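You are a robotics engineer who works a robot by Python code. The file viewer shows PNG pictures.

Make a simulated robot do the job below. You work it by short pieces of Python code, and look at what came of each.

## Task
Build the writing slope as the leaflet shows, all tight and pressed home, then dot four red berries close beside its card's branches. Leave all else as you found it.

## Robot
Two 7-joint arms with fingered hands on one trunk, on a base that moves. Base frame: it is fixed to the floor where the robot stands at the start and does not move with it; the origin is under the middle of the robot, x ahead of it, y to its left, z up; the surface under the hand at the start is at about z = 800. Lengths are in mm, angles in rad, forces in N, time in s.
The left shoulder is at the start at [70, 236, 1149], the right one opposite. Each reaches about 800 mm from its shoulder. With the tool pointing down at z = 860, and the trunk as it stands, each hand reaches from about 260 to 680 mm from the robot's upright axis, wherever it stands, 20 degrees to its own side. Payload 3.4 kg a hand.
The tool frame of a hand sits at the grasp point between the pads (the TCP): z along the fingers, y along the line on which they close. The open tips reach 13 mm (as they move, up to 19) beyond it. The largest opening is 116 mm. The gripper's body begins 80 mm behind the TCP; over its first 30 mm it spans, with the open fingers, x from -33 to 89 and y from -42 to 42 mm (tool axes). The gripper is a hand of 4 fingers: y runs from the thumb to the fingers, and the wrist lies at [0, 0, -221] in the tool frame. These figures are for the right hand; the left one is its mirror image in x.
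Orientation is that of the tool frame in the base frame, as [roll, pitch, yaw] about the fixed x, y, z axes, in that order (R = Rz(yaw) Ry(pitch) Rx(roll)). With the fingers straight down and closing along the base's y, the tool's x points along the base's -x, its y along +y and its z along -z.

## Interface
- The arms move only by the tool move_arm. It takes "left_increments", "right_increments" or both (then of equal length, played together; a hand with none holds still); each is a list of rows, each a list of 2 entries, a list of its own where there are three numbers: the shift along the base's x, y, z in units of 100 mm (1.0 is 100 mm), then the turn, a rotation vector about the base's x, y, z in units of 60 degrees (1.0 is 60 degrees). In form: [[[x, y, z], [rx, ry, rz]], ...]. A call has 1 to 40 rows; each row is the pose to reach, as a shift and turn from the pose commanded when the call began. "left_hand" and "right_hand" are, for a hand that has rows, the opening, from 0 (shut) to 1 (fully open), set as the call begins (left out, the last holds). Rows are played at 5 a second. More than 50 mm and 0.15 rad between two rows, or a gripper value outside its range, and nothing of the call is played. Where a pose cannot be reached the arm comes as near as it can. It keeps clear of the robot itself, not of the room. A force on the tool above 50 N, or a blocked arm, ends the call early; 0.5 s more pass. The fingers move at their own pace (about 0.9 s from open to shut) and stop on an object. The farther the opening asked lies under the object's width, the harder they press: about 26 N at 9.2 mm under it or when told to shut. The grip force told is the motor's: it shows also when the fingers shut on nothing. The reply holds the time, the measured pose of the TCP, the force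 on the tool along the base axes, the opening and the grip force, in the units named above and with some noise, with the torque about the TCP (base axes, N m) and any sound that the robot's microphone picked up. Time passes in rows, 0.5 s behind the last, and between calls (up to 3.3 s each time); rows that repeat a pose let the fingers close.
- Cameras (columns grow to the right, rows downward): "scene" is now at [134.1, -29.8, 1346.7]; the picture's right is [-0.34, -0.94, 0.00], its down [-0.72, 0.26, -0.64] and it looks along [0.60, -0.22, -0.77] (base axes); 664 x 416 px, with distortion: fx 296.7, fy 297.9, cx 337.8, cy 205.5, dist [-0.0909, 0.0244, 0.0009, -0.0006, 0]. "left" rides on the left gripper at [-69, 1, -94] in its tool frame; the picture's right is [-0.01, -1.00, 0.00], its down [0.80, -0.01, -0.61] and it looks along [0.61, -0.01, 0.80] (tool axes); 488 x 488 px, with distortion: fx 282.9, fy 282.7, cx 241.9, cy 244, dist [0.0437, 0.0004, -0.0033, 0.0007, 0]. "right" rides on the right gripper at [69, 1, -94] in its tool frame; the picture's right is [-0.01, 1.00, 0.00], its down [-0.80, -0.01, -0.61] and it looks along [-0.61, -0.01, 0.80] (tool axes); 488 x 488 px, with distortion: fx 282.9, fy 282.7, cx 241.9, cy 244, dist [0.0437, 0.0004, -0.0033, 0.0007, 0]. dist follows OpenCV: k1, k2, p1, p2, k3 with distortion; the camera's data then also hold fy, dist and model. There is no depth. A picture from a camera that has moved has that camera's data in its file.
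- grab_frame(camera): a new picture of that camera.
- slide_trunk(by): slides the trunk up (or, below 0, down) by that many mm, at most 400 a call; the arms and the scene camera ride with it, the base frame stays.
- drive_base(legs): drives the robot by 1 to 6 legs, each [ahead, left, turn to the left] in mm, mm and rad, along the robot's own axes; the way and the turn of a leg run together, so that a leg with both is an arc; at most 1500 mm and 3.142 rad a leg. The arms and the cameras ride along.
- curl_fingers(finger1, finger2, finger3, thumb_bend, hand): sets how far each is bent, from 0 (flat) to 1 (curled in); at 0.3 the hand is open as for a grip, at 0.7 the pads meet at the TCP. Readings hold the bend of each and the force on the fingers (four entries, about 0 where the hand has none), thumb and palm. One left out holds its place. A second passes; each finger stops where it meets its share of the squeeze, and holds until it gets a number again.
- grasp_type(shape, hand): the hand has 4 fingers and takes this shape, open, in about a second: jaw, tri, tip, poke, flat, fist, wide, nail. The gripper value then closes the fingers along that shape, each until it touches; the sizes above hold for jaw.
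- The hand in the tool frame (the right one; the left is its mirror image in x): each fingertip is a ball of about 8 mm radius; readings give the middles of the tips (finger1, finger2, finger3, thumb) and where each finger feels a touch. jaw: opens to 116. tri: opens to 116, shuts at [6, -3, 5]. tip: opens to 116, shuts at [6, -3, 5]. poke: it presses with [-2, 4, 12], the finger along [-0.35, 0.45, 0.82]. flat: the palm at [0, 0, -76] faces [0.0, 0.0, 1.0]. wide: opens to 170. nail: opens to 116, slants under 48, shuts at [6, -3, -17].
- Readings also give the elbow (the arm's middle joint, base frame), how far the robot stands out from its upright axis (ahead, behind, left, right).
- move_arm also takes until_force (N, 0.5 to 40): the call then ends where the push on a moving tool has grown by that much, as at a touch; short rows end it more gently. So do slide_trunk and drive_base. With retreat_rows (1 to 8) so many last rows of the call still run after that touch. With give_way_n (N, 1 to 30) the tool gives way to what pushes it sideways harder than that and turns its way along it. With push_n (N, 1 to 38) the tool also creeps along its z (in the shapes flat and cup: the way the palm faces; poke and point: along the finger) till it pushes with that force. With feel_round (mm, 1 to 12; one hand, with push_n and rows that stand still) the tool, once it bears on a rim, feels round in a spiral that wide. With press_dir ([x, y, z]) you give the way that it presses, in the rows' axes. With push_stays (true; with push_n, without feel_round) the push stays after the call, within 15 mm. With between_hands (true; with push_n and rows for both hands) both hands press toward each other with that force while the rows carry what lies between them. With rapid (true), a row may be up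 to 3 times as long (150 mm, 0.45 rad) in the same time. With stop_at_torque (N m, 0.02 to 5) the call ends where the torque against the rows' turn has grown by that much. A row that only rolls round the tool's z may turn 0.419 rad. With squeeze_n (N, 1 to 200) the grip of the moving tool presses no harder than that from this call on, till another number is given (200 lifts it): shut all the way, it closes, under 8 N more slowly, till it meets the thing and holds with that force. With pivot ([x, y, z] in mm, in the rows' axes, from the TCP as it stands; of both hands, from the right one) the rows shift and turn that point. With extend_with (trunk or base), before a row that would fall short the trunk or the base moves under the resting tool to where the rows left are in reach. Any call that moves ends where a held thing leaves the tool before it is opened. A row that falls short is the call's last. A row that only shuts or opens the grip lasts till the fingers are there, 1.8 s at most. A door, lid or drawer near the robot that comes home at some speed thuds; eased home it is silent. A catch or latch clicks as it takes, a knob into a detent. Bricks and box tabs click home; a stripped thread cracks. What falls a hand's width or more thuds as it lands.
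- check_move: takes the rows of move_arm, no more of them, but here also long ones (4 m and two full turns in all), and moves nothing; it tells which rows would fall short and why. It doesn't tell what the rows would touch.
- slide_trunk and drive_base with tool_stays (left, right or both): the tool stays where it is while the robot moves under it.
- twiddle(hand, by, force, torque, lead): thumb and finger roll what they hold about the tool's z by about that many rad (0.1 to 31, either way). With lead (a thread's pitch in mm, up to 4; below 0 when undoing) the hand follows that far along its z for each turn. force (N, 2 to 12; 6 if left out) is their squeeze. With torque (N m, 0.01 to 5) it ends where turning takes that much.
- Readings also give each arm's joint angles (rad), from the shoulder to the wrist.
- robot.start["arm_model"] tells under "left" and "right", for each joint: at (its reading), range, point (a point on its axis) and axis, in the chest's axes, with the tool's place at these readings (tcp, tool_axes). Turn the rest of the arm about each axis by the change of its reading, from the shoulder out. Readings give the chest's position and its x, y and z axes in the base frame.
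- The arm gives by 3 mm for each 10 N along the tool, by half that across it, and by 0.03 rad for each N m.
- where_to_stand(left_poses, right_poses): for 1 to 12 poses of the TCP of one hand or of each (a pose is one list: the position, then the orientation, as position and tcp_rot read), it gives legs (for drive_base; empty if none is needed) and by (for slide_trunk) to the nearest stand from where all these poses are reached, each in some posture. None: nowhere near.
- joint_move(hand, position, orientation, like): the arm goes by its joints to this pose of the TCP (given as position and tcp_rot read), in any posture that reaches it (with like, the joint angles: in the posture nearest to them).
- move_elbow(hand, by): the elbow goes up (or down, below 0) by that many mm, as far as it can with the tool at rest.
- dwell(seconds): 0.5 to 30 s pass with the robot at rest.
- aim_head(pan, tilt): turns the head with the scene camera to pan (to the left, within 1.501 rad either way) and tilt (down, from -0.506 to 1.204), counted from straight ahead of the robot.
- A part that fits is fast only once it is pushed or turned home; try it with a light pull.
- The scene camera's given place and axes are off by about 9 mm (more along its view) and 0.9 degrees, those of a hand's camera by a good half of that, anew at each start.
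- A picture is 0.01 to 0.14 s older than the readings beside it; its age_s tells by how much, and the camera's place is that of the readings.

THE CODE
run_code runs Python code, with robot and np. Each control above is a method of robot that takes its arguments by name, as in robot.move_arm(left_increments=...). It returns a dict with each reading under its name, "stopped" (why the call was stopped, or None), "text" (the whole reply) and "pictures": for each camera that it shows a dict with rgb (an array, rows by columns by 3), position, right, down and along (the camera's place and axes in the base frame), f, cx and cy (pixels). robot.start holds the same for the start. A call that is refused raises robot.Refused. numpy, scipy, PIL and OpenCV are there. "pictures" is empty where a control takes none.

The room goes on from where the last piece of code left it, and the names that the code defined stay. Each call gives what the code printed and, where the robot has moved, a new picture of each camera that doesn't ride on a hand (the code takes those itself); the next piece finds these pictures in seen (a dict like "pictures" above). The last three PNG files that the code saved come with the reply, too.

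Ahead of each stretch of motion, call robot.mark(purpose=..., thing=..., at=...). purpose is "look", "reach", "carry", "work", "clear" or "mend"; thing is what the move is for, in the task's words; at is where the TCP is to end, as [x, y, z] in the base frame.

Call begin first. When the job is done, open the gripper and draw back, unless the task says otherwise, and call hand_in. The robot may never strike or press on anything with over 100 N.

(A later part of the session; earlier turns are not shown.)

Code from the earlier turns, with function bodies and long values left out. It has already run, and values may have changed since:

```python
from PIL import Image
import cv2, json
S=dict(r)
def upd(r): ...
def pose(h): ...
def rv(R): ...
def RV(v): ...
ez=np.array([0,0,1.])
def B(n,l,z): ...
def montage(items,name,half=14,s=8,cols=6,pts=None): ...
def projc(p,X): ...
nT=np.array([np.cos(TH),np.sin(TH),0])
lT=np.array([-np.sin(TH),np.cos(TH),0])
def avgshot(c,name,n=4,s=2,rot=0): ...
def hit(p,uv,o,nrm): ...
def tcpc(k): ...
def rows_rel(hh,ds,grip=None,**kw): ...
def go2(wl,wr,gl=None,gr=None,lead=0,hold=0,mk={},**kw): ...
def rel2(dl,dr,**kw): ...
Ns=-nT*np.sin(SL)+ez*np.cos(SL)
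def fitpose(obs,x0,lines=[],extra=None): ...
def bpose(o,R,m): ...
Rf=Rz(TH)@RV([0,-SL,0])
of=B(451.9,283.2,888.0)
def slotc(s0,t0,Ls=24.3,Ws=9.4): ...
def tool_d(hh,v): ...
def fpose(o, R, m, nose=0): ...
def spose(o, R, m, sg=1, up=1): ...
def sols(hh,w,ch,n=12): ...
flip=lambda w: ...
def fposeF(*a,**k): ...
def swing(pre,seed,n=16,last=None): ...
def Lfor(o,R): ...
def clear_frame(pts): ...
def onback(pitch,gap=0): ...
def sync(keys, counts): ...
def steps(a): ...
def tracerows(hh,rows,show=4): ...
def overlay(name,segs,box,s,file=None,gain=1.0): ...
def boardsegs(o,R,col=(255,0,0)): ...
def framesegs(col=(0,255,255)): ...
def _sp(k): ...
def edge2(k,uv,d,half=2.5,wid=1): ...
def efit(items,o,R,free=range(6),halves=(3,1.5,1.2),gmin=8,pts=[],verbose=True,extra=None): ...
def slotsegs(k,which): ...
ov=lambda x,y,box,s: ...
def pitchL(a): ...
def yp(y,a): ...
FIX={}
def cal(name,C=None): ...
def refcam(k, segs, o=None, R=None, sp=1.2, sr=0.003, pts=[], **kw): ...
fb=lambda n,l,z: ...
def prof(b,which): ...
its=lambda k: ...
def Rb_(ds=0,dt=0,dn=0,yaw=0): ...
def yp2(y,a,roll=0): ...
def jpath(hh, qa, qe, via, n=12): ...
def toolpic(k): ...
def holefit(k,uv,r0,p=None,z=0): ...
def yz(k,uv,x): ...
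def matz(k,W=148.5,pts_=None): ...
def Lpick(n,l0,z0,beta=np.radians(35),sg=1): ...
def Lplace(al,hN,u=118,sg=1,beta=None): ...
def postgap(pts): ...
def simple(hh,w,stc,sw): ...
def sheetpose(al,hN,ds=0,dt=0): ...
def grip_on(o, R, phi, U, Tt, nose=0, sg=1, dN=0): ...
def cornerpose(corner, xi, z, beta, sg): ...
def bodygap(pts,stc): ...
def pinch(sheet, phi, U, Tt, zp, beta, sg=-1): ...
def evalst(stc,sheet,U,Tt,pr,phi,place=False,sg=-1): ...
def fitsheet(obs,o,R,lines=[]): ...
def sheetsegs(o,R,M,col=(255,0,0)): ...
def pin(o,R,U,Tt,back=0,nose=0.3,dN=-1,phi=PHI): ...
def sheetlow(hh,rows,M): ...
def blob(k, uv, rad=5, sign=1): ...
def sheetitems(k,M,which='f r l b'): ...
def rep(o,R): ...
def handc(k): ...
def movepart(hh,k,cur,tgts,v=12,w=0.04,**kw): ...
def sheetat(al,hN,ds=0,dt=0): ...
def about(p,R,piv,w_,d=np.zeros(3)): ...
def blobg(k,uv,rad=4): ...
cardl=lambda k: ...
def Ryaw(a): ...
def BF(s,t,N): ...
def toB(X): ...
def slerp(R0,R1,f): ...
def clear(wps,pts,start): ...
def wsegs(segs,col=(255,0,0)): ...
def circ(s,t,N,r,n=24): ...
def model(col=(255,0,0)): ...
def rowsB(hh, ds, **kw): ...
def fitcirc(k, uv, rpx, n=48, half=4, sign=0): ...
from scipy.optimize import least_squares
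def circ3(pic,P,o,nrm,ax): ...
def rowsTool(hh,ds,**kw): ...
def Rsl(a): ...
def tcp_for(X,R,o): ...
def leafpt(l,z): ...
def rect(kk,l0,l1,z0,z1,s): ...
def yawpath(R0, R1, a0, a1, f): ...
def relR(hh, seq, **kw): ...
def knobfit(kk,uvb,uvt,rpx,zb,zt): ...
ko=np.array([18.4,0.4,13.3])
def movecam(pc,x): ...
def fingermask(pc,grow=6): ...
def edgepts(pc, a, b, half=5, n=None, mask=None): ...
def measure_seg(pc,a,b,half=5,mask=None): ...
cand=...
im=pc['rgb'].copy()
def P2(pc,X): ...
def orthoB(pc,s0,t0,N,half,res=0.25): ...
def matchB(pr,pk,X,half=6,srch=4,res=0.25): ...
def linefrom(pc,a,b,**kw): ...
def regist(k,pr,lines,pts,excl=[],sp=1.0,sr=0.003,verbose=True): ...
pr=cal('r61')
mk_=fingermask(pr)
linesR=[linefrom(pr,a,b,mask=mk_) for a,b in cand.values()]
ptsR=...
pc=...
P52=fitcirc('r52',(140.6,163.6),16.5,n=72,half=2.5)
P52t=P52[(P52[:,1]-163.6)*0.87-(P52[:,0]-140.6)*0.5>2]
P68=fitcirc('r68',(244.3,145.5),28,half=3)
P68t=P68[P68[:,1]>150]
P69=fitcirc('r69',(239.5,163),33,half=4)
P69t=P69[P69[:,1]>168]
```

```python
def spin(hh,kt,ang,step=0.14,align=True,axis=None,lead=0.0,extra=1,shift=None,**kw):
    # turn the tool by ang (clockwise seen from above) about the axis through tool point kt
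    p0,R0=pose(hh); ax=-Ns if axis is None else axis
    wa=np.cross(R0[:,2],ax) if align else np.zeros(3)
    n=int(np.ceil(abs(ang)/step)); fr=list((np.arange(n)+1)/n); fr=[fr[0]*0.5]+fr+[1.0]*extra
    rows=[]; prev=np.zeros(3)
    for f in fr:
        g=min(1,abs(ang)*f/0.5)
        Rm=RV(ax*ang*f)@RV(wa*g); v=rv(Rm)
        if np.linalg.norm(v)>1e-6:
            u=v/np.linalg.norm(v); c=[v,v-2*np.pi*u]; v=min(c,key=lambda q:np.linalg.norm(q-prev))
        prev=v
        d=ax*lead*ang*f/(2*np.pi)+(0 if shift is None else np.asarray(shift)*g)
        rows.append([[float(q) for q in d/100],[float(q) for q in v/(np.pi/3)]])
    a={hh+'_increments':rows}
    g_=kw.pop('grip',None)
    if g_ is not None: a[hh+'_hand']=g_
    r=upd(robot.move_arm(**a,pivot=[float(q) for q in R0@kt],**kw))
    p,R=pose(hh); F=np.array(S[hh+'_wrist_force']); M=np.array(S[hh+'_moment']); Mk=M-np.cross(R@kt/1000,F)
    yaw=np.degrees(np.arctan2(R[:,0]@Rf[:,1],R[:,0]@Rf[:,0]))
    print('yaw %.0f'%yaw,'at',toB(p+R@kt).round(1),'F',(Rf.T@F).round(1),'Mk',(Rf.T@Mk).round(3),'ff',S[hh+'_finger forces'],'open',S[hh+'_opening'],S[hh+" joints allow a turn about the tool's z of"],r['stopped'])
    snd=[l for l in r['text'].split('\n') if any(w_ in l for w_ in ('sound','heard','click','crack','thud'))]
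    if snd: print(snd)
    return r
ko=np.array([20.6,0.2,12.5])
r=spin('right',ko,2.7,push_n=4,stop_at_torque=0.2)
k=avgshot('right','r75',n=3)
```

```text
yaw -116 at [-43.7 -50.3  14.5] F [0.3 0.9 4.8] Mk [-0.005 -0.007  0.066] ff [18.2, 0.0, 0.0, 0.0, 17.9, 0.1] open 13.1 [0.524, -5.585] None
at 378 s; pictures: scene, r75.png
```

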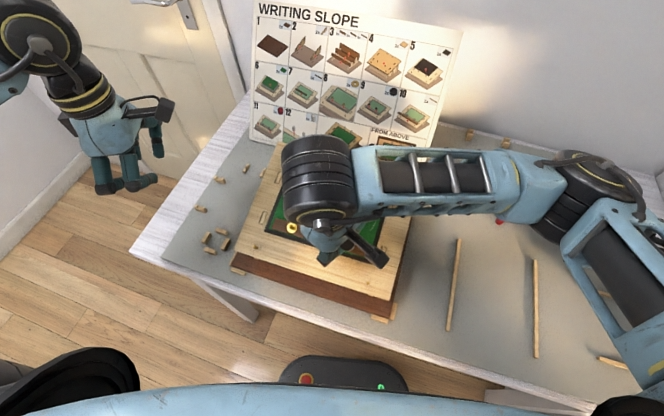

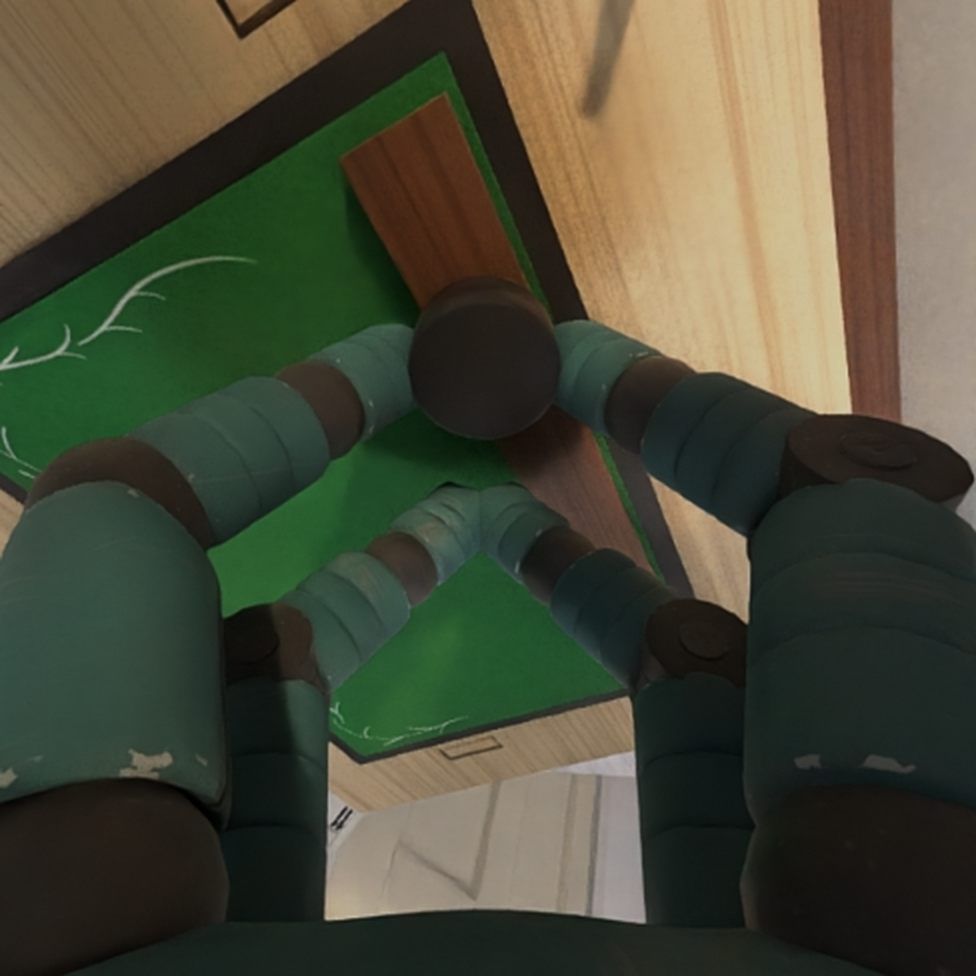

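```python
p0,R0=pose('right'); t0=S['time']
r=upd(robot.twiddle(hand='right',by=0.6,force=8,torque=0.15,lead=1.0))
print(r['text'])
p,R=pose('right'); print(toB(p0+R0@ko),toB(p+R@ko),toB(p0),toB(p),rv(R@R0.T),S['time']-t0)
k=avgshot('right','r76',n=3)
```

```text
time: 396.7
left_position: [247.8, 620.1, 988.8]
left_tcp_rot: [-3.14, -0.005, 2.233]
left_wrist_force: [0.8, 0.4, -0.8]
left_mean force: [-0.13, 0.03, -0.04]
left_moment: [0.03, 0.0, 0.03]
left_opening: 31.8
left_grip_force: 0.2
left_shape: nail
left_bend: [0.62, 0.62, 0.63, 0.48]
left_finger forces: [0.0, 0.0, 0.0, 0.0, 0.0, 0.1]
left_fingertips: [[-18.6, 23.4, -17.2], [19.2, 24.4, -18.0], [18.4, -24.2, -17.2], [-18.9, -23.9, -16.7]]
left_joint angles: [1.408, 1.431, -1.189, 2.143, -1.475, 1.77, -2.217]
left_elbow: [-48.1, 670.1, 1149.6]
right_position: [344.8, 337.4, 905.1]
right_tcp_rot: [-2.921, 0.146, -1.902]
right_wrist_force: [0.2, -0.4, -0.2]
right_mean force: [1.51, -0.23, 0.83]
right_moment: [-0.01, 0.0, -0.03]
right_opening: 21.1
right_grip_force: 0.1
right_shape: tip
right_bend: [0.64, 0.7, 0.69, 0.59]
right_finger forces: [0.1, 0.1, 0.0, 0.0, 0.3, 0.1]
right_fingertips: [[18.9, 17.1, 3.9], [-19.3, 7.1, 3.8], [-19.2, -10.6, 4.3], [18.9, -22.8, 4.2]]
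right_touch: [-, -, -, [19.4, -14.8, 3.6]]
right_joint angles: [1.396, 0.168, -1.545, 2.021, -1.967, 1.761, 2.615]
right_elbow: [471.3, 79.1, 1105.6]
trunk travel left (down, up): [-655.0, 285.0]
robot x, y, heading: [46.5, 155.1, 0.455]
stands out: [460.0, 263.0, 572.0, 310.0]
chest position: [52.3, 156.9, 1149.6]
chest axes: [[0.8987, 0.4386, -0.0023], [-0.4386, 0.8987, -0.0014], [0.0014, 0.0023, 1.0]]
head pan, tilt: [0.099, 1.0]
fingers rolled: 0.593
strokes: 2
stopped: the twist at the wrist rose to the torque asked for
[-43.707 -50.282  14.456] [-45.794 -48.773  14.333] [-34.603 -31.816  26.975] [-34.465 -31.643  26.938] [ 0.036  0.005 -0.122] 18.19999999999999
at 397 s; pictures: scene, r76.png
```

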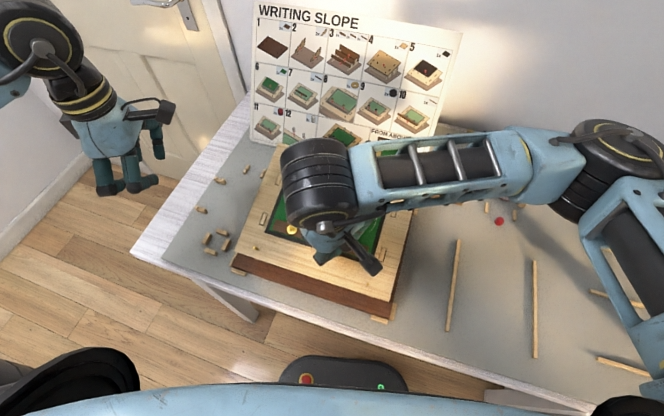

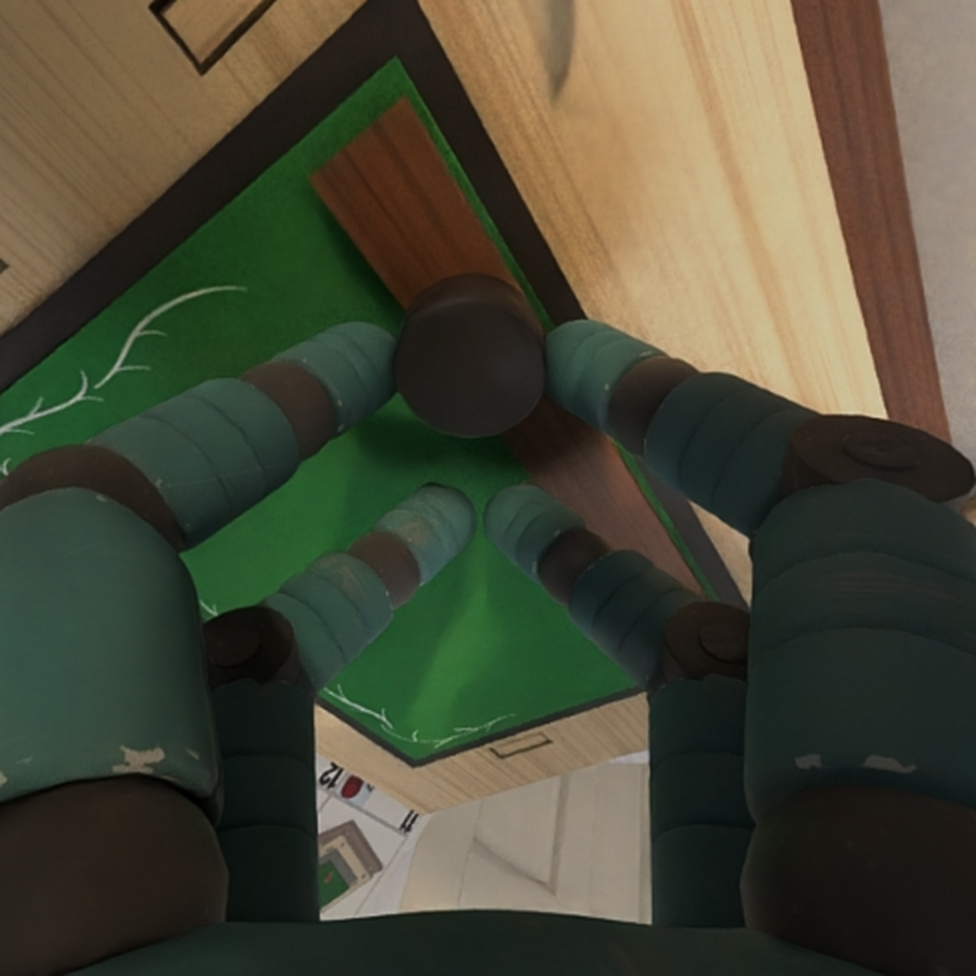

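```python
def spinrows(hh,kt,ang,step=0.145,align=True,axis=None,lead=0.0,extra=1,shift=None,over=0.5):
    p0,R0=pose(hh); ax=-Ns if axis is None else axis
    wa=np.cross(R0[:,2],ax) if align else np.zeros(3)
    n=int(np.ceil(abs(ang)/step)); fr=list((np.arange(n)+1)/n); fr=[fr[0]*0.5]+fr+[1.0]*extra
    rows=[]; prev=np.zeros(3)
    for f in fr:
        g=min(1,abs(ang)*f/over)
        v=rv(RV(ax*ang*f)@RV(wa*g))
        if np.linalg.norm(v)>1e-6:
            u=v/np.linalg.norm(v); v=min([v,v-2*np.pi*u],key=lambda q:np.linalg.norm(q-prev))
        prev=v
        d=ax*lead*ang*f/(2*np.pi)+(0 if shift is None else np.asarray(shift)*g)
        rows.append([[float(q) for q in d/100],[float(q) for q in v/(np.pi/3)]])
    return rows,[float(q) for q in R0@kt]
rows,pv=spinrows('right',ko,-5.3,step=0.145)
try:
    print(len(rows),robot.check_move(right_increments=rows,pivot=pv)['text'][:300])
except Exception as e: print('ref',e)
print(S["right joints allow a turn about the tool's z of"], robot.start['arm_model']['right'] if False else '')
am=robot.start['arm_model']['right']; print([ (j['range']) for j in am['joints']] if 'joints' in am else am.keys())
```

```text
39 every row is in reach
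right fingertips at the last pose, as now bent (base frame): [[337.0, 336.0, 899.0], [375.0, 335.0, 908.0], [379.0, 318.0, 909.0], [347.0, 297.0, 899.0]]
[0.524, -5.585] 
dict_keys(['at', 'range', 'point', 'axis', 'slides', 'tcp', 'tool_axes'])
at 397 s; pictures: scene
```

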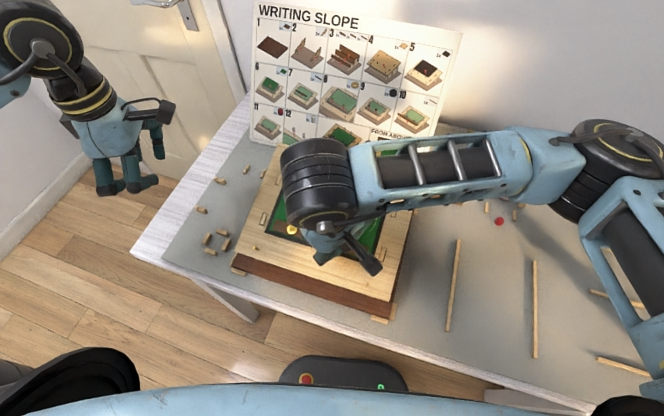

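```python
def spin(hh,kt,ang,step=0.145,align=True,axis=None,lead=0.0,extra=1,shift=None,over=0.5,grip=None,**kw):
    rows,pv=spinrows(hh,kt,ang,step,align,axis,lead,extra,shift,over)
    a={hh+'_increments':rows}
    if grip is not None: a[hh+'_hand']=grip
    r=upd(robot.move_arm(**a,pivot=pv,**kw)); tell(hh,kt,r); return r
def tell(hh,kt,r):
    p,R=pose(hh); F=np.array(S[hh+'_wrist_force']); M=np.array(S[hh+'_moment']); Mk=M-np.cross(R@kt/1000,F)
    yaw=np.degrees(np.arctan2(R[:,0]@Rf[:,1],R[:,0]@Rf[:,0]))
    print('t %.0f yaw %.0f'%(S['time'],yaw),'q7',S[hh+'_joint angles'][6],'at',toB(p+R@kt).round(1),'F',(Rf.T@F).round(1),'Mk',(Rf.T@Mk).round(3),'ff',S[hh+'_finger forces'],'open',S[hh+'_opening'],r['stopped'])
    snd=[l for l in r['text'].split('\n') if any(w_ in l for w_ in ('sound','heard','click','crack','thud'))]
    if snd: print(snd)
Kp=BF(-43.9,-50.3,14.4); kn=np.array([19.6,0,15.0])
p0,R0=pose('right')
r=spin('right',kn,-5.25,shift=Kp-(p0+R0@kn),grip=0.29)
k=avgshot('right','r77',n=3)
print(knobfit('r77',(242.5,171),(243,179.5),35.5,9.5,-0.5))
```

```text
t 405 yaw 178 q7 -2.566 at [-43.9 -49.5  14.6] F [-0.4  0.1 -0.2] Mk [-0.017  0.003  0.016] ff [0.1, 0.0, 0.1, 0.0, 0.1, 0.0] open 32.9 None
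(array([21.69,  0.45, 11.82]), np.float64(0.31), array([17.82,  0.75, 11.67]), np.float64(0.07))
at 405 s; pictures: scene, r77.png
```

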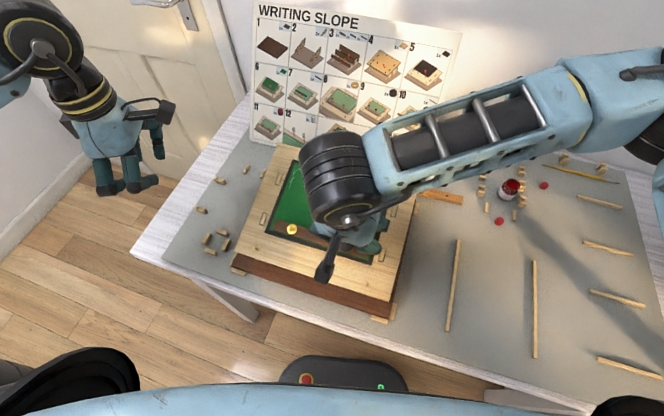

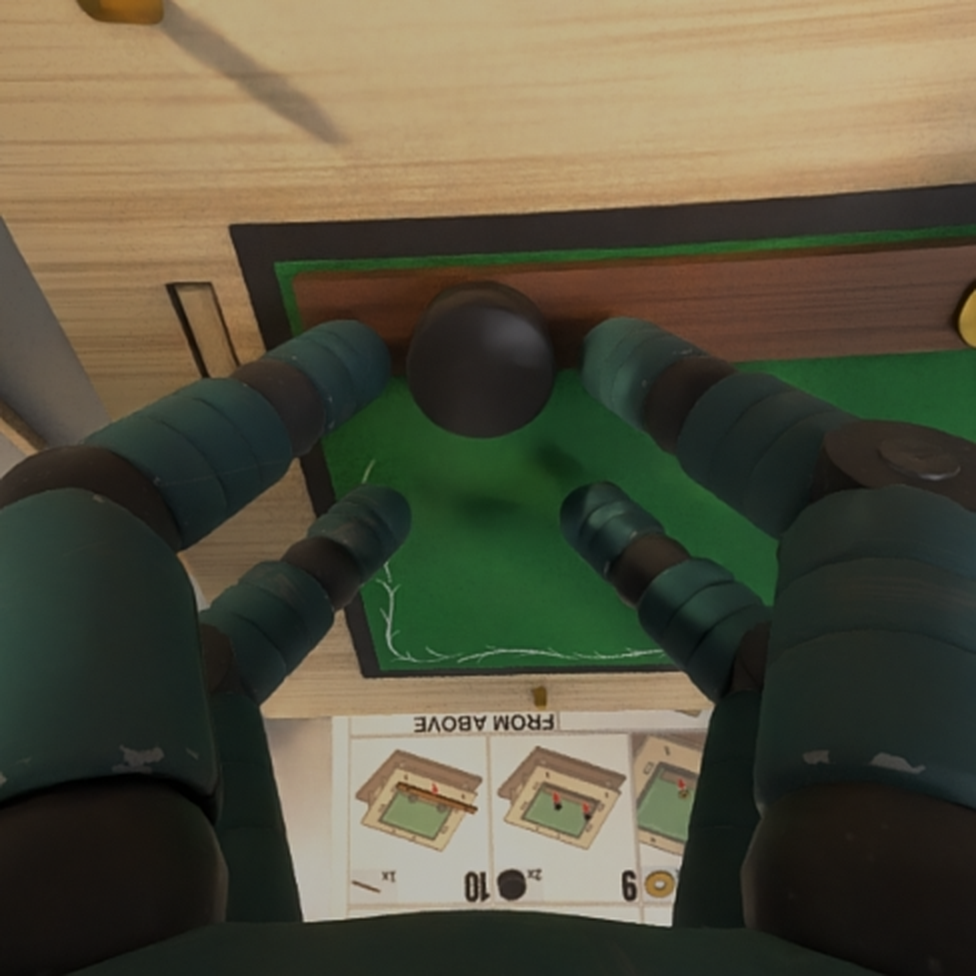

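```python
def cylfit(kk,x0,Rr=13.0,Hh=10.0,fixz=None,pic=None,top=0.45,bot=0.35):
    # x0: tool-frame centre of the upper rim; fits the two rim arcs of an upright cylinder
    tp=toolpic(kk); x=np.array(x0,float)
    for half in (5,2.5):
        ub=P2(tp,x+np.array([0,0,Hh]))[0]; ut=P2(tp,x)[0]
        rb=abs(P2(tp,x+np.array([0,Rr,Hh]))[0][0]-ub[0]); rt=abs(P2(tp,x+np.array([0,Rr,0]))[0][0]-ut[0])
        Pb=fitcirc(kk,ub,rb*0.98,n=72,half=half); Pb=Pb[Pb[:,1]<ub[1]-top*rb]
        Pt=fitcirc(kk,ut,rt*0.96,n=72,half=half); Pt=Pt[Pt[:,1]>ut[1]+bot*rt]
        def f(y):
            z=y[2] if fixz is None else fixz
            a=np.array([hit(tp,u,np.array([0,0,z+Hh]),ez) for u in Pb]); b=np.array([hit(tp,u,np.array([0,0,z]),ez) for u in Pt])
            return np.r_[np.hypot(a[:,0]-y[0],a[:,1]-y[1])-Rr,np.hypot(b[:,0]-y[0],b[:,1]-y[1])-Rr,(y[2]-x0[2])*0.02]
        s_=least_squares(f,x,loss='soft_l1',f_scale=0.08); x=s_.x
    return x.round(2),round(float(np.median(abs(s_.fun))),3)
print(cylfit('r71',(21,0.3,-2)),cylfit('r74',(21,0.3,-2)),cylfit('r75',(20,0.3,-2)),cylfit('r77',(19,-0.5,0)))
c,_=cylfit('r77',(19,-0.5,0),fixz=0.0); print(c)
```

```text
(array([20.69,  0.38, -2.16]), 0.037) (array([20.78,  0.15, -4.23]), 0.073) (array([21.34,  0.03, -6.58]), 0.116) (array([19.15, -0.42, -1.86]), 0.14)
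[17.9  -0.48  0.  ]
at 405 s; pictures: none, as the robot has not moved
```

```python
kn=np.array([18.8,-0.3,15.0])
r=rows_rel('right',[(0,0,0)]*3,grip=0.0,squeeze_n=18)
r=spin('right',kn,5.2,push_n=3,stop_at_torque=0.15)
k=avgshot('right','r78',n=3)
```

```text
right p [358.3, 321.4, 910.0] rot [3.134, 0.263, -2.955] F [0.7, 0.1, 0.6] M [0.03, -0.06, 0.01] open 13.7 grip 18.1 
   ff [8.9, 0.1, 0.1, 0.0, 9.4, 0.0] q [1.806, 0.199, -1.819, 2.073, -1.695, 1.419, -2.564] elb [468.9, 67.7, 1204.2]
  > left_mean force: [-0.15, -0.03, -0.14]
  > right_mean force: [0.23, -0.41, -0.12]
  > right_touch: [[17.5, 11.9, 3.7], -, -, [18.7, -12.3, 2.5]]
  > right joints allow a turn about the tool's z of: [5.76, -0.349]
   T [421.2 232.9 910. ] F(T) [ 0.7 -0.1  0.6] M(T) [ 0.02 -0.07  0.01]
t 415 yaw -120 q7 2.541 at [-42.8 -50.3   9.8] F [1.  0.9 3.8] Mk [0.032 0.029 0.048] ff [17.9, 0.0, 0.1, 0.0, 18.2, 0.0] open 14.2 None
at 415 s; pictures: scene, r78.png
```

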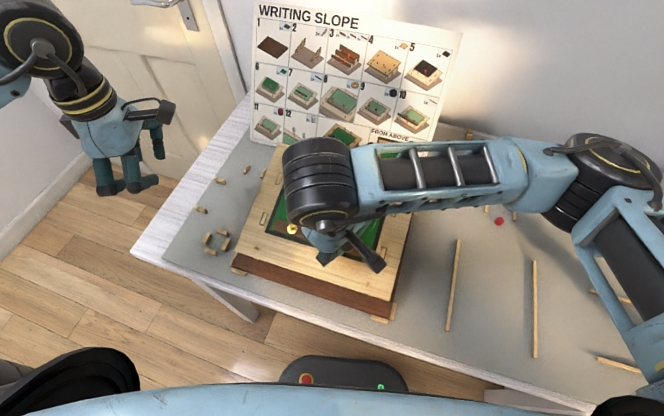

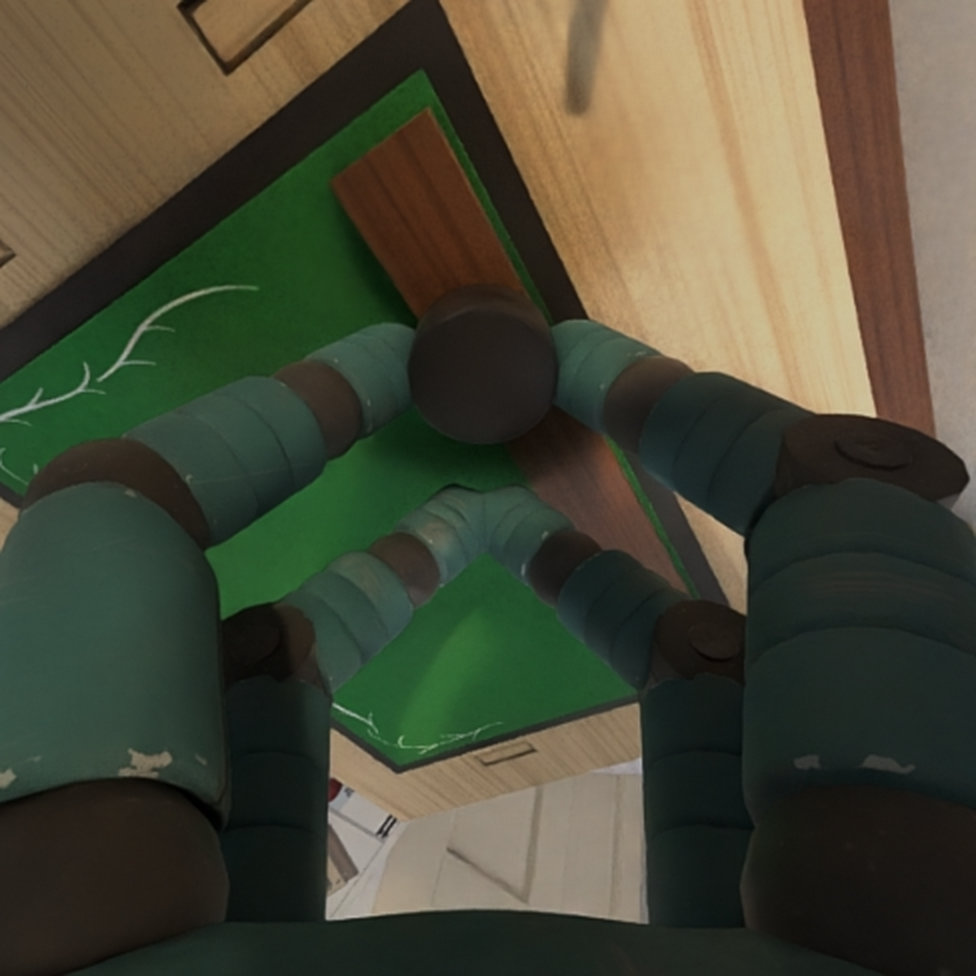

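```python
pr2=cal('r75'); m2=fingermask(pr2)
cand2=[((-62.5,-95,2),(-62.5,-62,2)),((-110.5,-85,0),(-110.5,-45,0)),((-58,-98,2),(30,-98,2)),((-52,-91,3),(30,-91,3)),((-62.5,-25,2),(-62.5,20,2)),((-30,100,2),(60,100,2))]
lines2=[]
for a,b in cand2:
    try: print(np.round(measure_seg(pr2,a,b,mask=m2,half=6),2)); lines2.append(linefrom(pr2,a,b,mask=m2,half=6))
    except Exception as e: print('no',a)
pts2=[tuple(toB(hit(pr2,uv,BF(0,0,N),Ns))) for uv,N in [((124,130),3),((68,146),3),((32,174),3),((222,27),3),((171,79),9),((223,46),9),((120,18),0),((236,373),0)]]
def knobN(pc,st,kk,N0,Rr=13.0):
    # height of the upper rim from its far arc, the axis being known
    ut=P2(pc,BF(st[0],st[1],N0))[0]; rt=np.linalg.norm(P2(pc,BF(st[0],st[1],N0)+Rr*pc['right'])[0]-ut)
    Pt=fitcirc(kk,ut,rt*0.96,n=72,half=5); Pt=Pt[Pt[:,1]>ut[1]+0.6*rt]
    def f(y):
        Y=np.array([toB(hit(pc,u,BF(0,0,y[0]),Ns)) for u in Pt]); return np.hypot(Y[:,0]-st[0],Y[:,1]-st[1])-Rr
    s_=least_squares(f,[N0],loss='soft_l1',f_scale=0.1); return s_.x[0].round(2),np.median(abs(s_.fun)).round(2)
pt_,Rt=tcpc('r75'); st=toB(pt_+Rt@np.array([20.6,0.1,12]))[:2]; print(st)
print('r75',knobN(pr2,st,'r75',31))
for kk in ('r76','r78'):
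    pc,pt2,Rt2=regist(kk,pr2,lines2,pts2,excl=[(240,178,46)])
    print(kk,knobN(pc,st,kk,29),'tcp',toB(pt2).round(1), 'stud in tool',(Rt2.T@(BF(st[0],st[1],20)-pt2)).round(1))
```

```text
[  1.   -75.05 -61.2    0.     8.     0.02]
[   1.    -55.65 -109.09   -0.      7.      0.03]
[  0.    -7.71 -97.62  -0.    25.     0.01]
[  0.   -10.97 -90.22  -0.    27.     0.03]
no (-62.5, -25, 2)
[  0.    21.75 101.11  -0.01  25.     0.08]
[-42.137 -49.636]
r75 (np.float64(31.19), np.float64(0.06))
r76 lines [9, 5, 27, 27, 22] pts 5 rms 0.14 moved [ 1.3  0.7 -0.4] [0.    0.002 0.004]
r76 (np.float64(31.25), np.float64(0.09)) tcp [-32.6 -30.8  27.2] stud in tool [21.1 -2.2  7. ]
r78 lines [10, 6, 27, 27, 24] pts 6 rms 0.09 moved [0.2 0.9 0.2] [-0.     0.001  0.003]
r78 (np.float64(30.21), np.float64(0.08)) tcp [-32.5 -32.9  26.5] stud in tool [19.3 -0.1  6.5]
at 415 s; pictures: none, as the robot has not moved
```

```python
def stroke(Kxy,Ntcp,back,fwd,opening,sq=18,tq=0.15,kx=19.2,lead=1.0,hh='right'):
    kn=np.array([kx,-0.1,0.0]); p0,R0=pose(hh)
    r=spin(hh,kn,-back,shift=BF(Kxy[0],Kxy[1],Ntcp)-(p0+R0@kn),grip=opening,extra=0)
    if r['stopped']: return r
    r=upd(robot.move_arm(**{hh+'_increments':[[[0,0,0],[0,0,0]]]*3,hh+'_hand':0.0},squeeze_n=sq))
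    print('   touch',S.get(hh+'_touch'),S[hh+'_wrist_force'])
    r=spin(hh,kn,fwd,lead=lead,stop_at_torque=tq,extra=0)
    return r
Kxy=(-43.6,-50.1); Nt=28.3
for i in range(2):
    r=stroke(Kxy,Nt,5.2,5.2,0.29); Nt-=0.85
    if r['stopped']: break
k=avgshot('right','r79',n=3)
pc,pt2,Rt2=regist('r79',pr2,lines2,pts2,excl=[(240,178,46)])
print(knobN(pc,st,'r79',28.5),'tcp',toB(pt2).round(1), 'stud in tool',(Rt2.T@(BF(st[0],st[1],20)-pt2)).round(1))
```

```text
t 423 yaw 178 q7 -2.566 at [-43.7 -49.7  28.3] F [ 1.   0.5 -0. ] Mk [-0.005 -0.009  0.001] ff [0.0, 0.1, 0.0, 0.0, 0.0, 0.1] open 35.5 None
   touch [[18.2, 12.6, 3.9], None, None, None] [-0.9, 0.0, -0.5]
t 432 yaw -120 q7 2.562 at [-44.  -49.5  27.5] F [ 0.4  0.  -0. ] Mk [-0.002 -0.01  -0.006] ff [16.0, 0.0, 0.1, 0.0, 15.2, 0.1] open 15.0 None
t 440 yaw 178 q7 -2.571 at [-43.5 -49.5  28.1] F [ 0.5 -0.4  0.3] Mk [-0.028 -0.018  0.021] ff [0.0, 0.0, 0.1, 0.0, 0.1, 0.0] open 34.5 None
   touch [[18.5, 12.7, 3.6], None, None, [18.6, -12.0, 3.4]] [0.9, 0.4, 0.7]
t 450 yaw -120 q7 2.562 at [-43.5 -49.7  25.7] F [ 0.5  0.3 -0. ] Mk [ 0.074 -0.008 -0.036] ff [17.1, 0.1, 0.0, 0.0, 17.6, 0.1] open 12.8 None
r79 lines [10, 6, 27, 27, 24] pts 7 rms 0.08 moved [ 0.6  0.  -0.1] [0.001 0.001 0.004]
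(np.float64(28.68), np.float64(0.04)) tcp [-32.1 -33.1  26.5] stud in tool [19.4  0.5  6.4]
at 450 s; pictures: scene, r79.png
```

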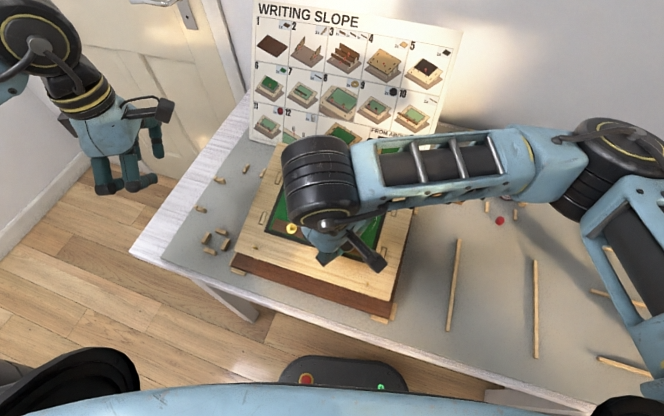

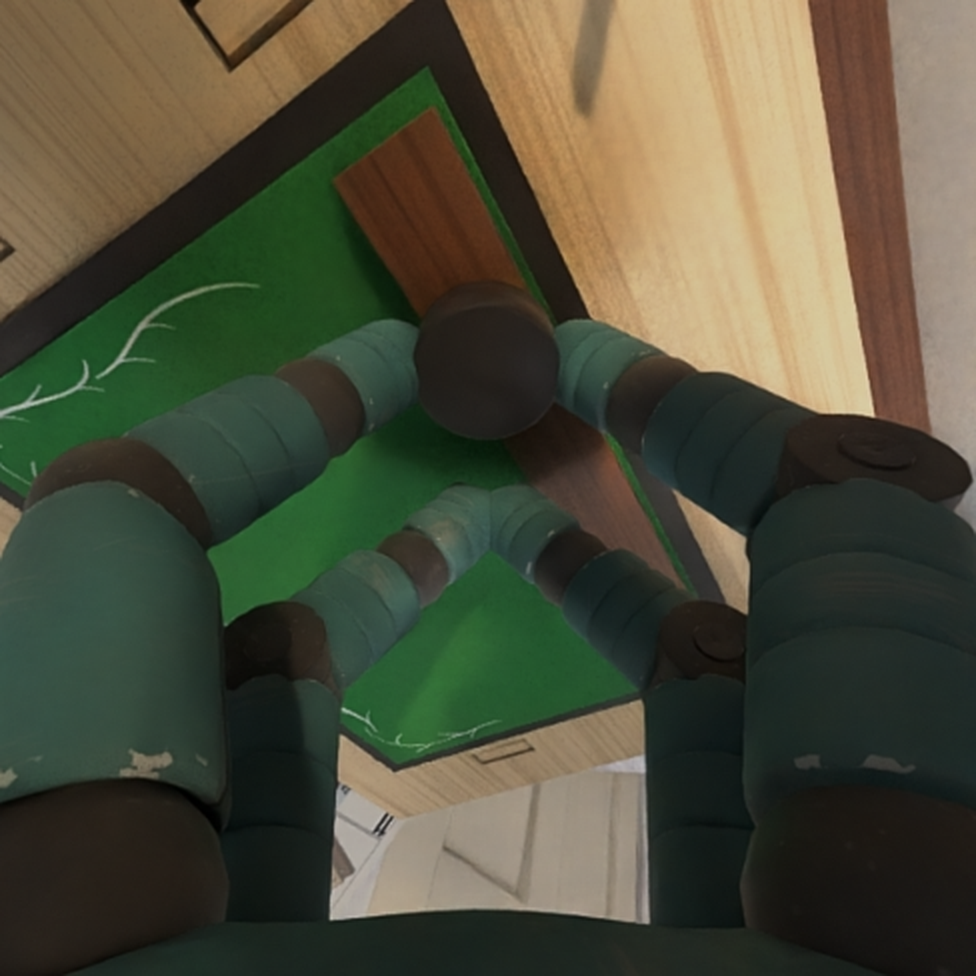

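```python
for i in range(2):
    r=stroke(Kxy,Nt,5.2,5.2,0.29); Nt-=0.85
    if r['stopped']: break
k=avgshot('right','r80',n=3)
print(r['stopped'])
if not r['stopped']:
    pc,pt2,Rt2=regist('r80',pr2,lines2,pts2,excl=[(240,178,46)])
    print(knobN(pc,st,'r80',27),'tcp',toB(pt2).round(1), 'stud in tool',(Rt2.T@(BF(st[0],st[1],20)-pt2)).round(1))
```

```text
t 458 yaw 178 q7 -2.567 at [-44.1 -51.   28.5] F [-0.2  0.1 -0.3] Mk [ 0.019 -0.009  0.007] ff [0.0, 0.1, 0.1, 0.1, 0.0, 0.0] open 34.1 None
   touch [[20.1, 13.0, 4.3], None, None, [17.5, -13.1, 3.5]] [-0.1, 1.4, 0.4]
t 468 yaw -120 q7 2.56 at [-42.  -50.9  25.8] F [ 0.4 -0.3  0.5] Mk [ 0.064 -0.048 -0.003] ff [17.6, 0.1, 0.0, 0.1, 15.9, 0.0] open 15.8 None
t 476 yaw 178 q7 -2.559 at [-44.5 -50.8  28.6] F [0.4 0.4 0.7] Mk [-0.003  0.018  0.008] ff [0.1, 0.0, 0.0, 0.0, 0.0, 0.0] open 33.0 None
   touch [[17.0, 13.5, 3.0], None, None, [17.9, -11.9, 3.4]] [-0.7, -0.3, -0.5]
t 483 yaw -23 q7 1.016 at [-41.4 -50.7  25.7] F [ 5.1 -0.9 -1.4] Mk [0.082 0.016 0.13 ] ff [17.3, 0.1, 0.0, 0.0, 17.9, 0.0] open 12.4 stopped in row 26 (right hand): the torque grew by the amount asked; the commanded pose is now the measured one
stopped in row 26 (right hand): the torque grew by the amount asked; the commanded pose is now the measured one
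at 483 s; pictures: scene, r80.png
```

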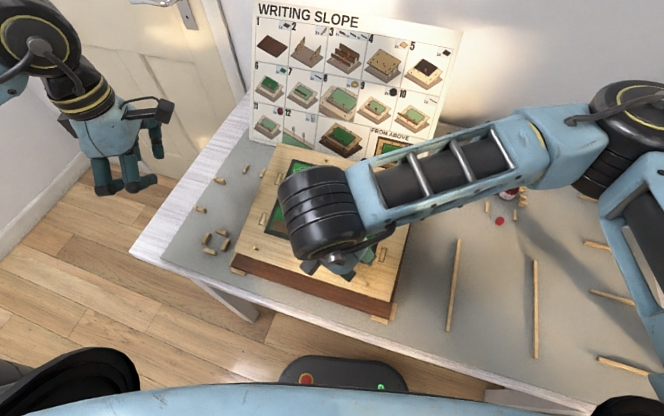

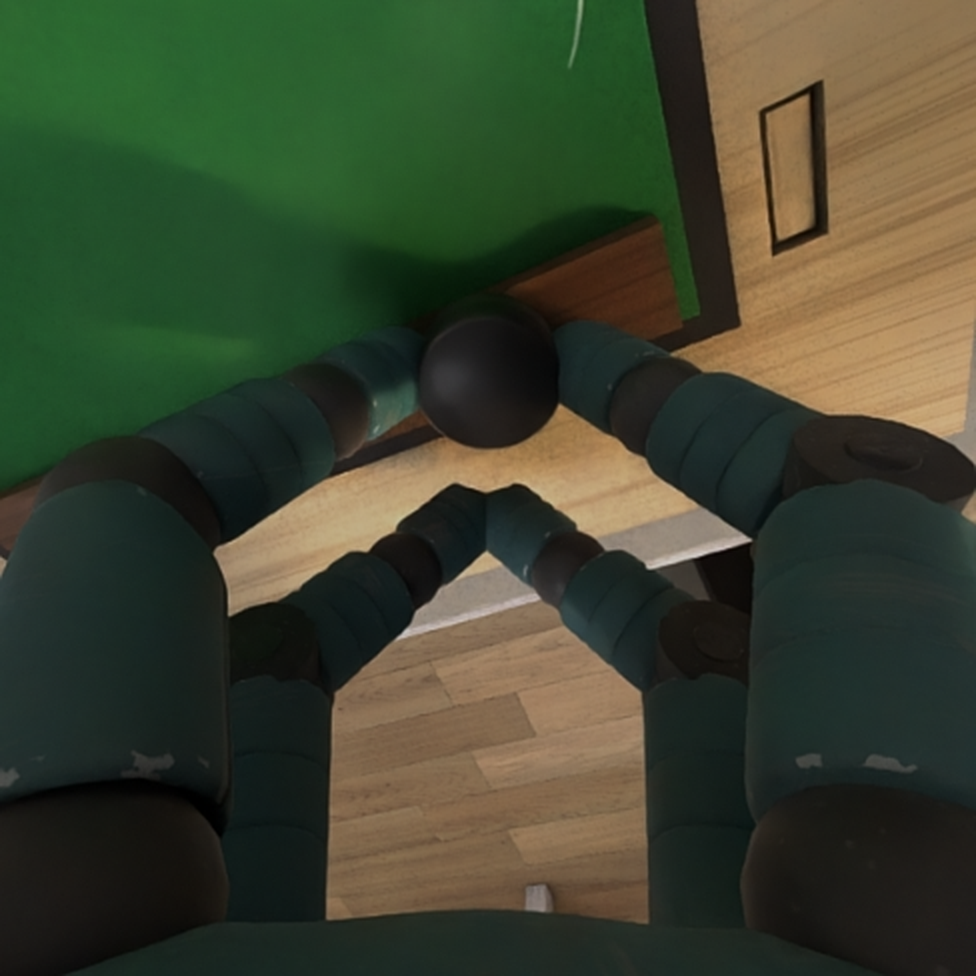

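```python
pc,pt2,Rt2=regist('r80',pr,linesR,ptsR+[tuple(toB(hit(pr,(482,120),BF(0,0,0),Ns)))],excl=[(244,185,46)])
st61=(-44.7,-49.1)
print(knobN(pc,st61,'r80',27),'tcp',toB(pt2).round(1), 'stud in tool',(Rt2.T@(BF(st61[0],st61[1],20)-pt2)).round(1))
pc,pt2,Rt2=regist('r74',pr,linesR,ptsR,excl=[(244,178,46)])
print(knobN(pc,st61,'r74',31),'tcp',toB(pt2).round(1), 'stud in tool',(Rt2.T@(BF(st61[0],st61[1],20)-pt2)).round(1))
pc,pt2,Rt2=regist('r73',pr,linesR,ptsR,excl=[(244,178,46)])
print('r73 rim',toB(pt2+Rt2@cylfit('r73',(21,0.3,-2.5),fixz=-2.6)[0]))
print(r['text'])
```

```text
r80 lines [7, 3, 5, 6] pts 2 rms 0.16 moved [-1.  -0.3 -1.5] [ 0.003  0.002 -0.001]
(np.float64(27.09), np.float64(0.12)) tcp [-60.3 -42.6  24.8] stud in tool [17.  -0.1  4.8]
r74 lines [17, 7, 15, 17, 14] pts 4 rms 0.11 moved [-0.4 -0.6  0.1] [0.002 0.001 0.   ]
(np.float64(31.5), np.float64(0.08)) tcp [-61.  -62.4  27.3] stud in tool [20.9  0.   7.7]
r73 lines [17, 7, 16, 18, 15] pts 5 rms 0.22 moved [-1.1  0.7  0.2] [ 0.     0.001 -0.001]
r73 rim [-42.657 -46.871  36.127]
time: 483.3
left_position: [247.8, 620.2, 988.7]
left_tcp_rot: [-3.14, -0.005, 2.233]
left_wrist_force: [-0.2, 0.8, -0.5]
left_moment: [0.02, 0.0, -0.01]
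left_opening: 31.8
left_grip_force: 0.2
left_shape: nail
left_bend: [0.62, 0.62, 0.63, 0.48]
left_finger forces: [0.0, 0.0, 0.0, 0.1, 0.1, 0.1]
left_fingertips: [[-18.6, 23.4, -17.2], [19.2, 24.4, -18.0], [18.4, -24.2, -17.2], [-18.9, -23.9, -16.7]]
left_joint angles: [1.412, 1.433, -1.185, 2.145, -1.47, 1.775, -2.217]
left_elbow: [-45.9, 666.3, 1149.3]
right_position: [324.5, 320.8, 897.5]
right_tcp_rot: [-3.034, -0.242, -0.188]
right_wrist_force: [5.3, 0.3, 0.0]
right_moment: [0.04, 0.05, 0.17]
right_opening: 12.4
right_grip_force: 17.8
right_shape: tip
right_bend: [0.63, 0.72, 0.72, 0.64]
right_finger forces: [17.3, 0.1, 0.0, 0.0, 17.9, 0.0]
right_fingertips: [[19.9, 18.3, 4.3], [-19.1, 5.5, 2.1], [-18.5, -4.9, 3.2], [17.9, -16.4, 4.2]]
right_touch: [[18.2, 12.8, 3.0], -, -, [18.5, -11.6, 3.7]]
right_joint angles: [1.566, 0.155, -1.684, 2.105, -1.855, 1.625, 1.016]
right_elbow: [471.4, 81.9, 1142.7]
right joints allow a turn about the tool's z of: [2.094, -4.014]
trunk travel left (down, up): [-654.0, 286.0]
robot x, y, heading: [46.5, 155.1, 0.455]
stands out: [460.0, 263.0, 572.0, 313.0]
chest position: [53.8, 156.9, 1148.3]
chest axes: [[0.8986, 0.4387, -0.003], [-0.4387, 0.8986, -0.0013], [0.0022, 0.0025, 1.0]]
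head pan, tilt: [0.099, 1.0]
stopped in row 26 (right hand): the torque grew by the amount asked; the commanded pose is now the measured one
at 483 s; pictures: none, as the robot has not moved
```

```python
kn=np.array([17.2,0,0.0]); p0,R0=pose('right')
for i in range(3):
    r=spin('right',kn,0.2,step=0.05,shift=(-1.0*R0[:,0] if i==0 else None),over=0.1,extra=1,stop_at_torque=0.14,squeeze_n=24,grip=0.0)
    p,R=pose('right'); F=np.array(S['right_wrist_force']); M=np.array(S['right_moment']); Mk=(M-np.cross(R@kn/1000,F))@Ns
    print(S.get('right_touch'))
    if r['stopped'] or Mk>0.25: break
k=avgshot('right','r81',n=2)
```

```text
t 486 yaw -34 q7 1.192 at [-44.3 -48.6  25.7] F [ 2.7  0.5 -1.8] Mk [ 0.101 -0.056  0.235] ff [24.2, 0.0, 0.0, 0.1, 25.0, 0.0] open 12.5 stopped in row 6 (right hand): the torque grew by the amount asked; the commanded pose is now the measured one
[[18.0, 13.7, 3.1], None, None, [19.0, -11.8, 4.6]]
at 486 s; pictures: scene, r81.png
```

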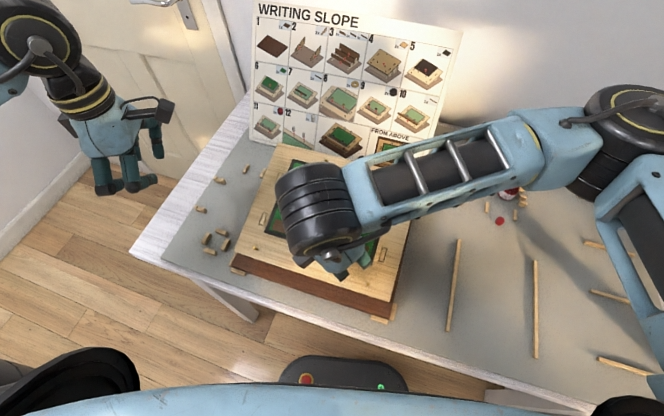

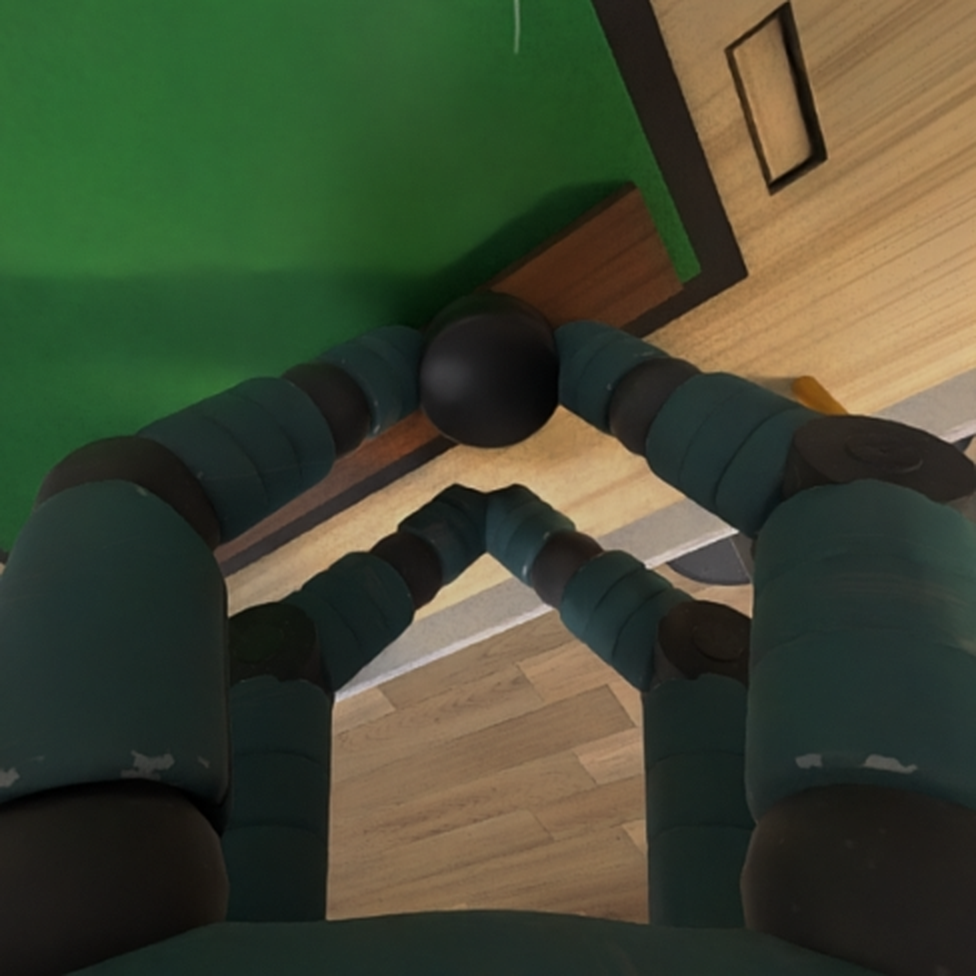

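```python
def torq(kn,hh='right'):
    p,R=pose(hh); F=np.array(S[hh+'_wrist_force']); M=np.array(S[hh+'_moment']); return (M-np.cross(R@kn/1000,F))@Ns
r=spin('right',kn,0.28,step=0.04,extra=2,stop_at_torque=0.16,squeeze_n=26,grip=0.0)
print(torq(kn),S.get('right_touch'),S['right_fingertips'])
k=avgshot('right','r82',n=2)
overlay('r81',[],(195,135,295,235),8,'c1.png',gain=3)
overlay('r82',[],(195,135,295,235),8,'c2.png',gain=3)
```

```text
t 489 yaw -50 q7 1.447 at [-44.8 -49.1  25. ] F [ 4.7  0.5 -0.8] Mk [ 0.087 -0.043  0.249] ff [26.3, 0.0, 0.0, 0.1, 27.5, 0.0] open 12.9 None
0.24930070407016702 [[17.6, 12.9, 3.0], None, None, [18.5, -12.4, 4.5]] [[19.9, 18.3, 4.3], [-19.1, 5.5, 2.1], [-18.5, -4.9, 3.2], [17.9, -16.4, 4.2]]
at 489 s; pictures: scene, r82.png, c1.png, c2.png
```

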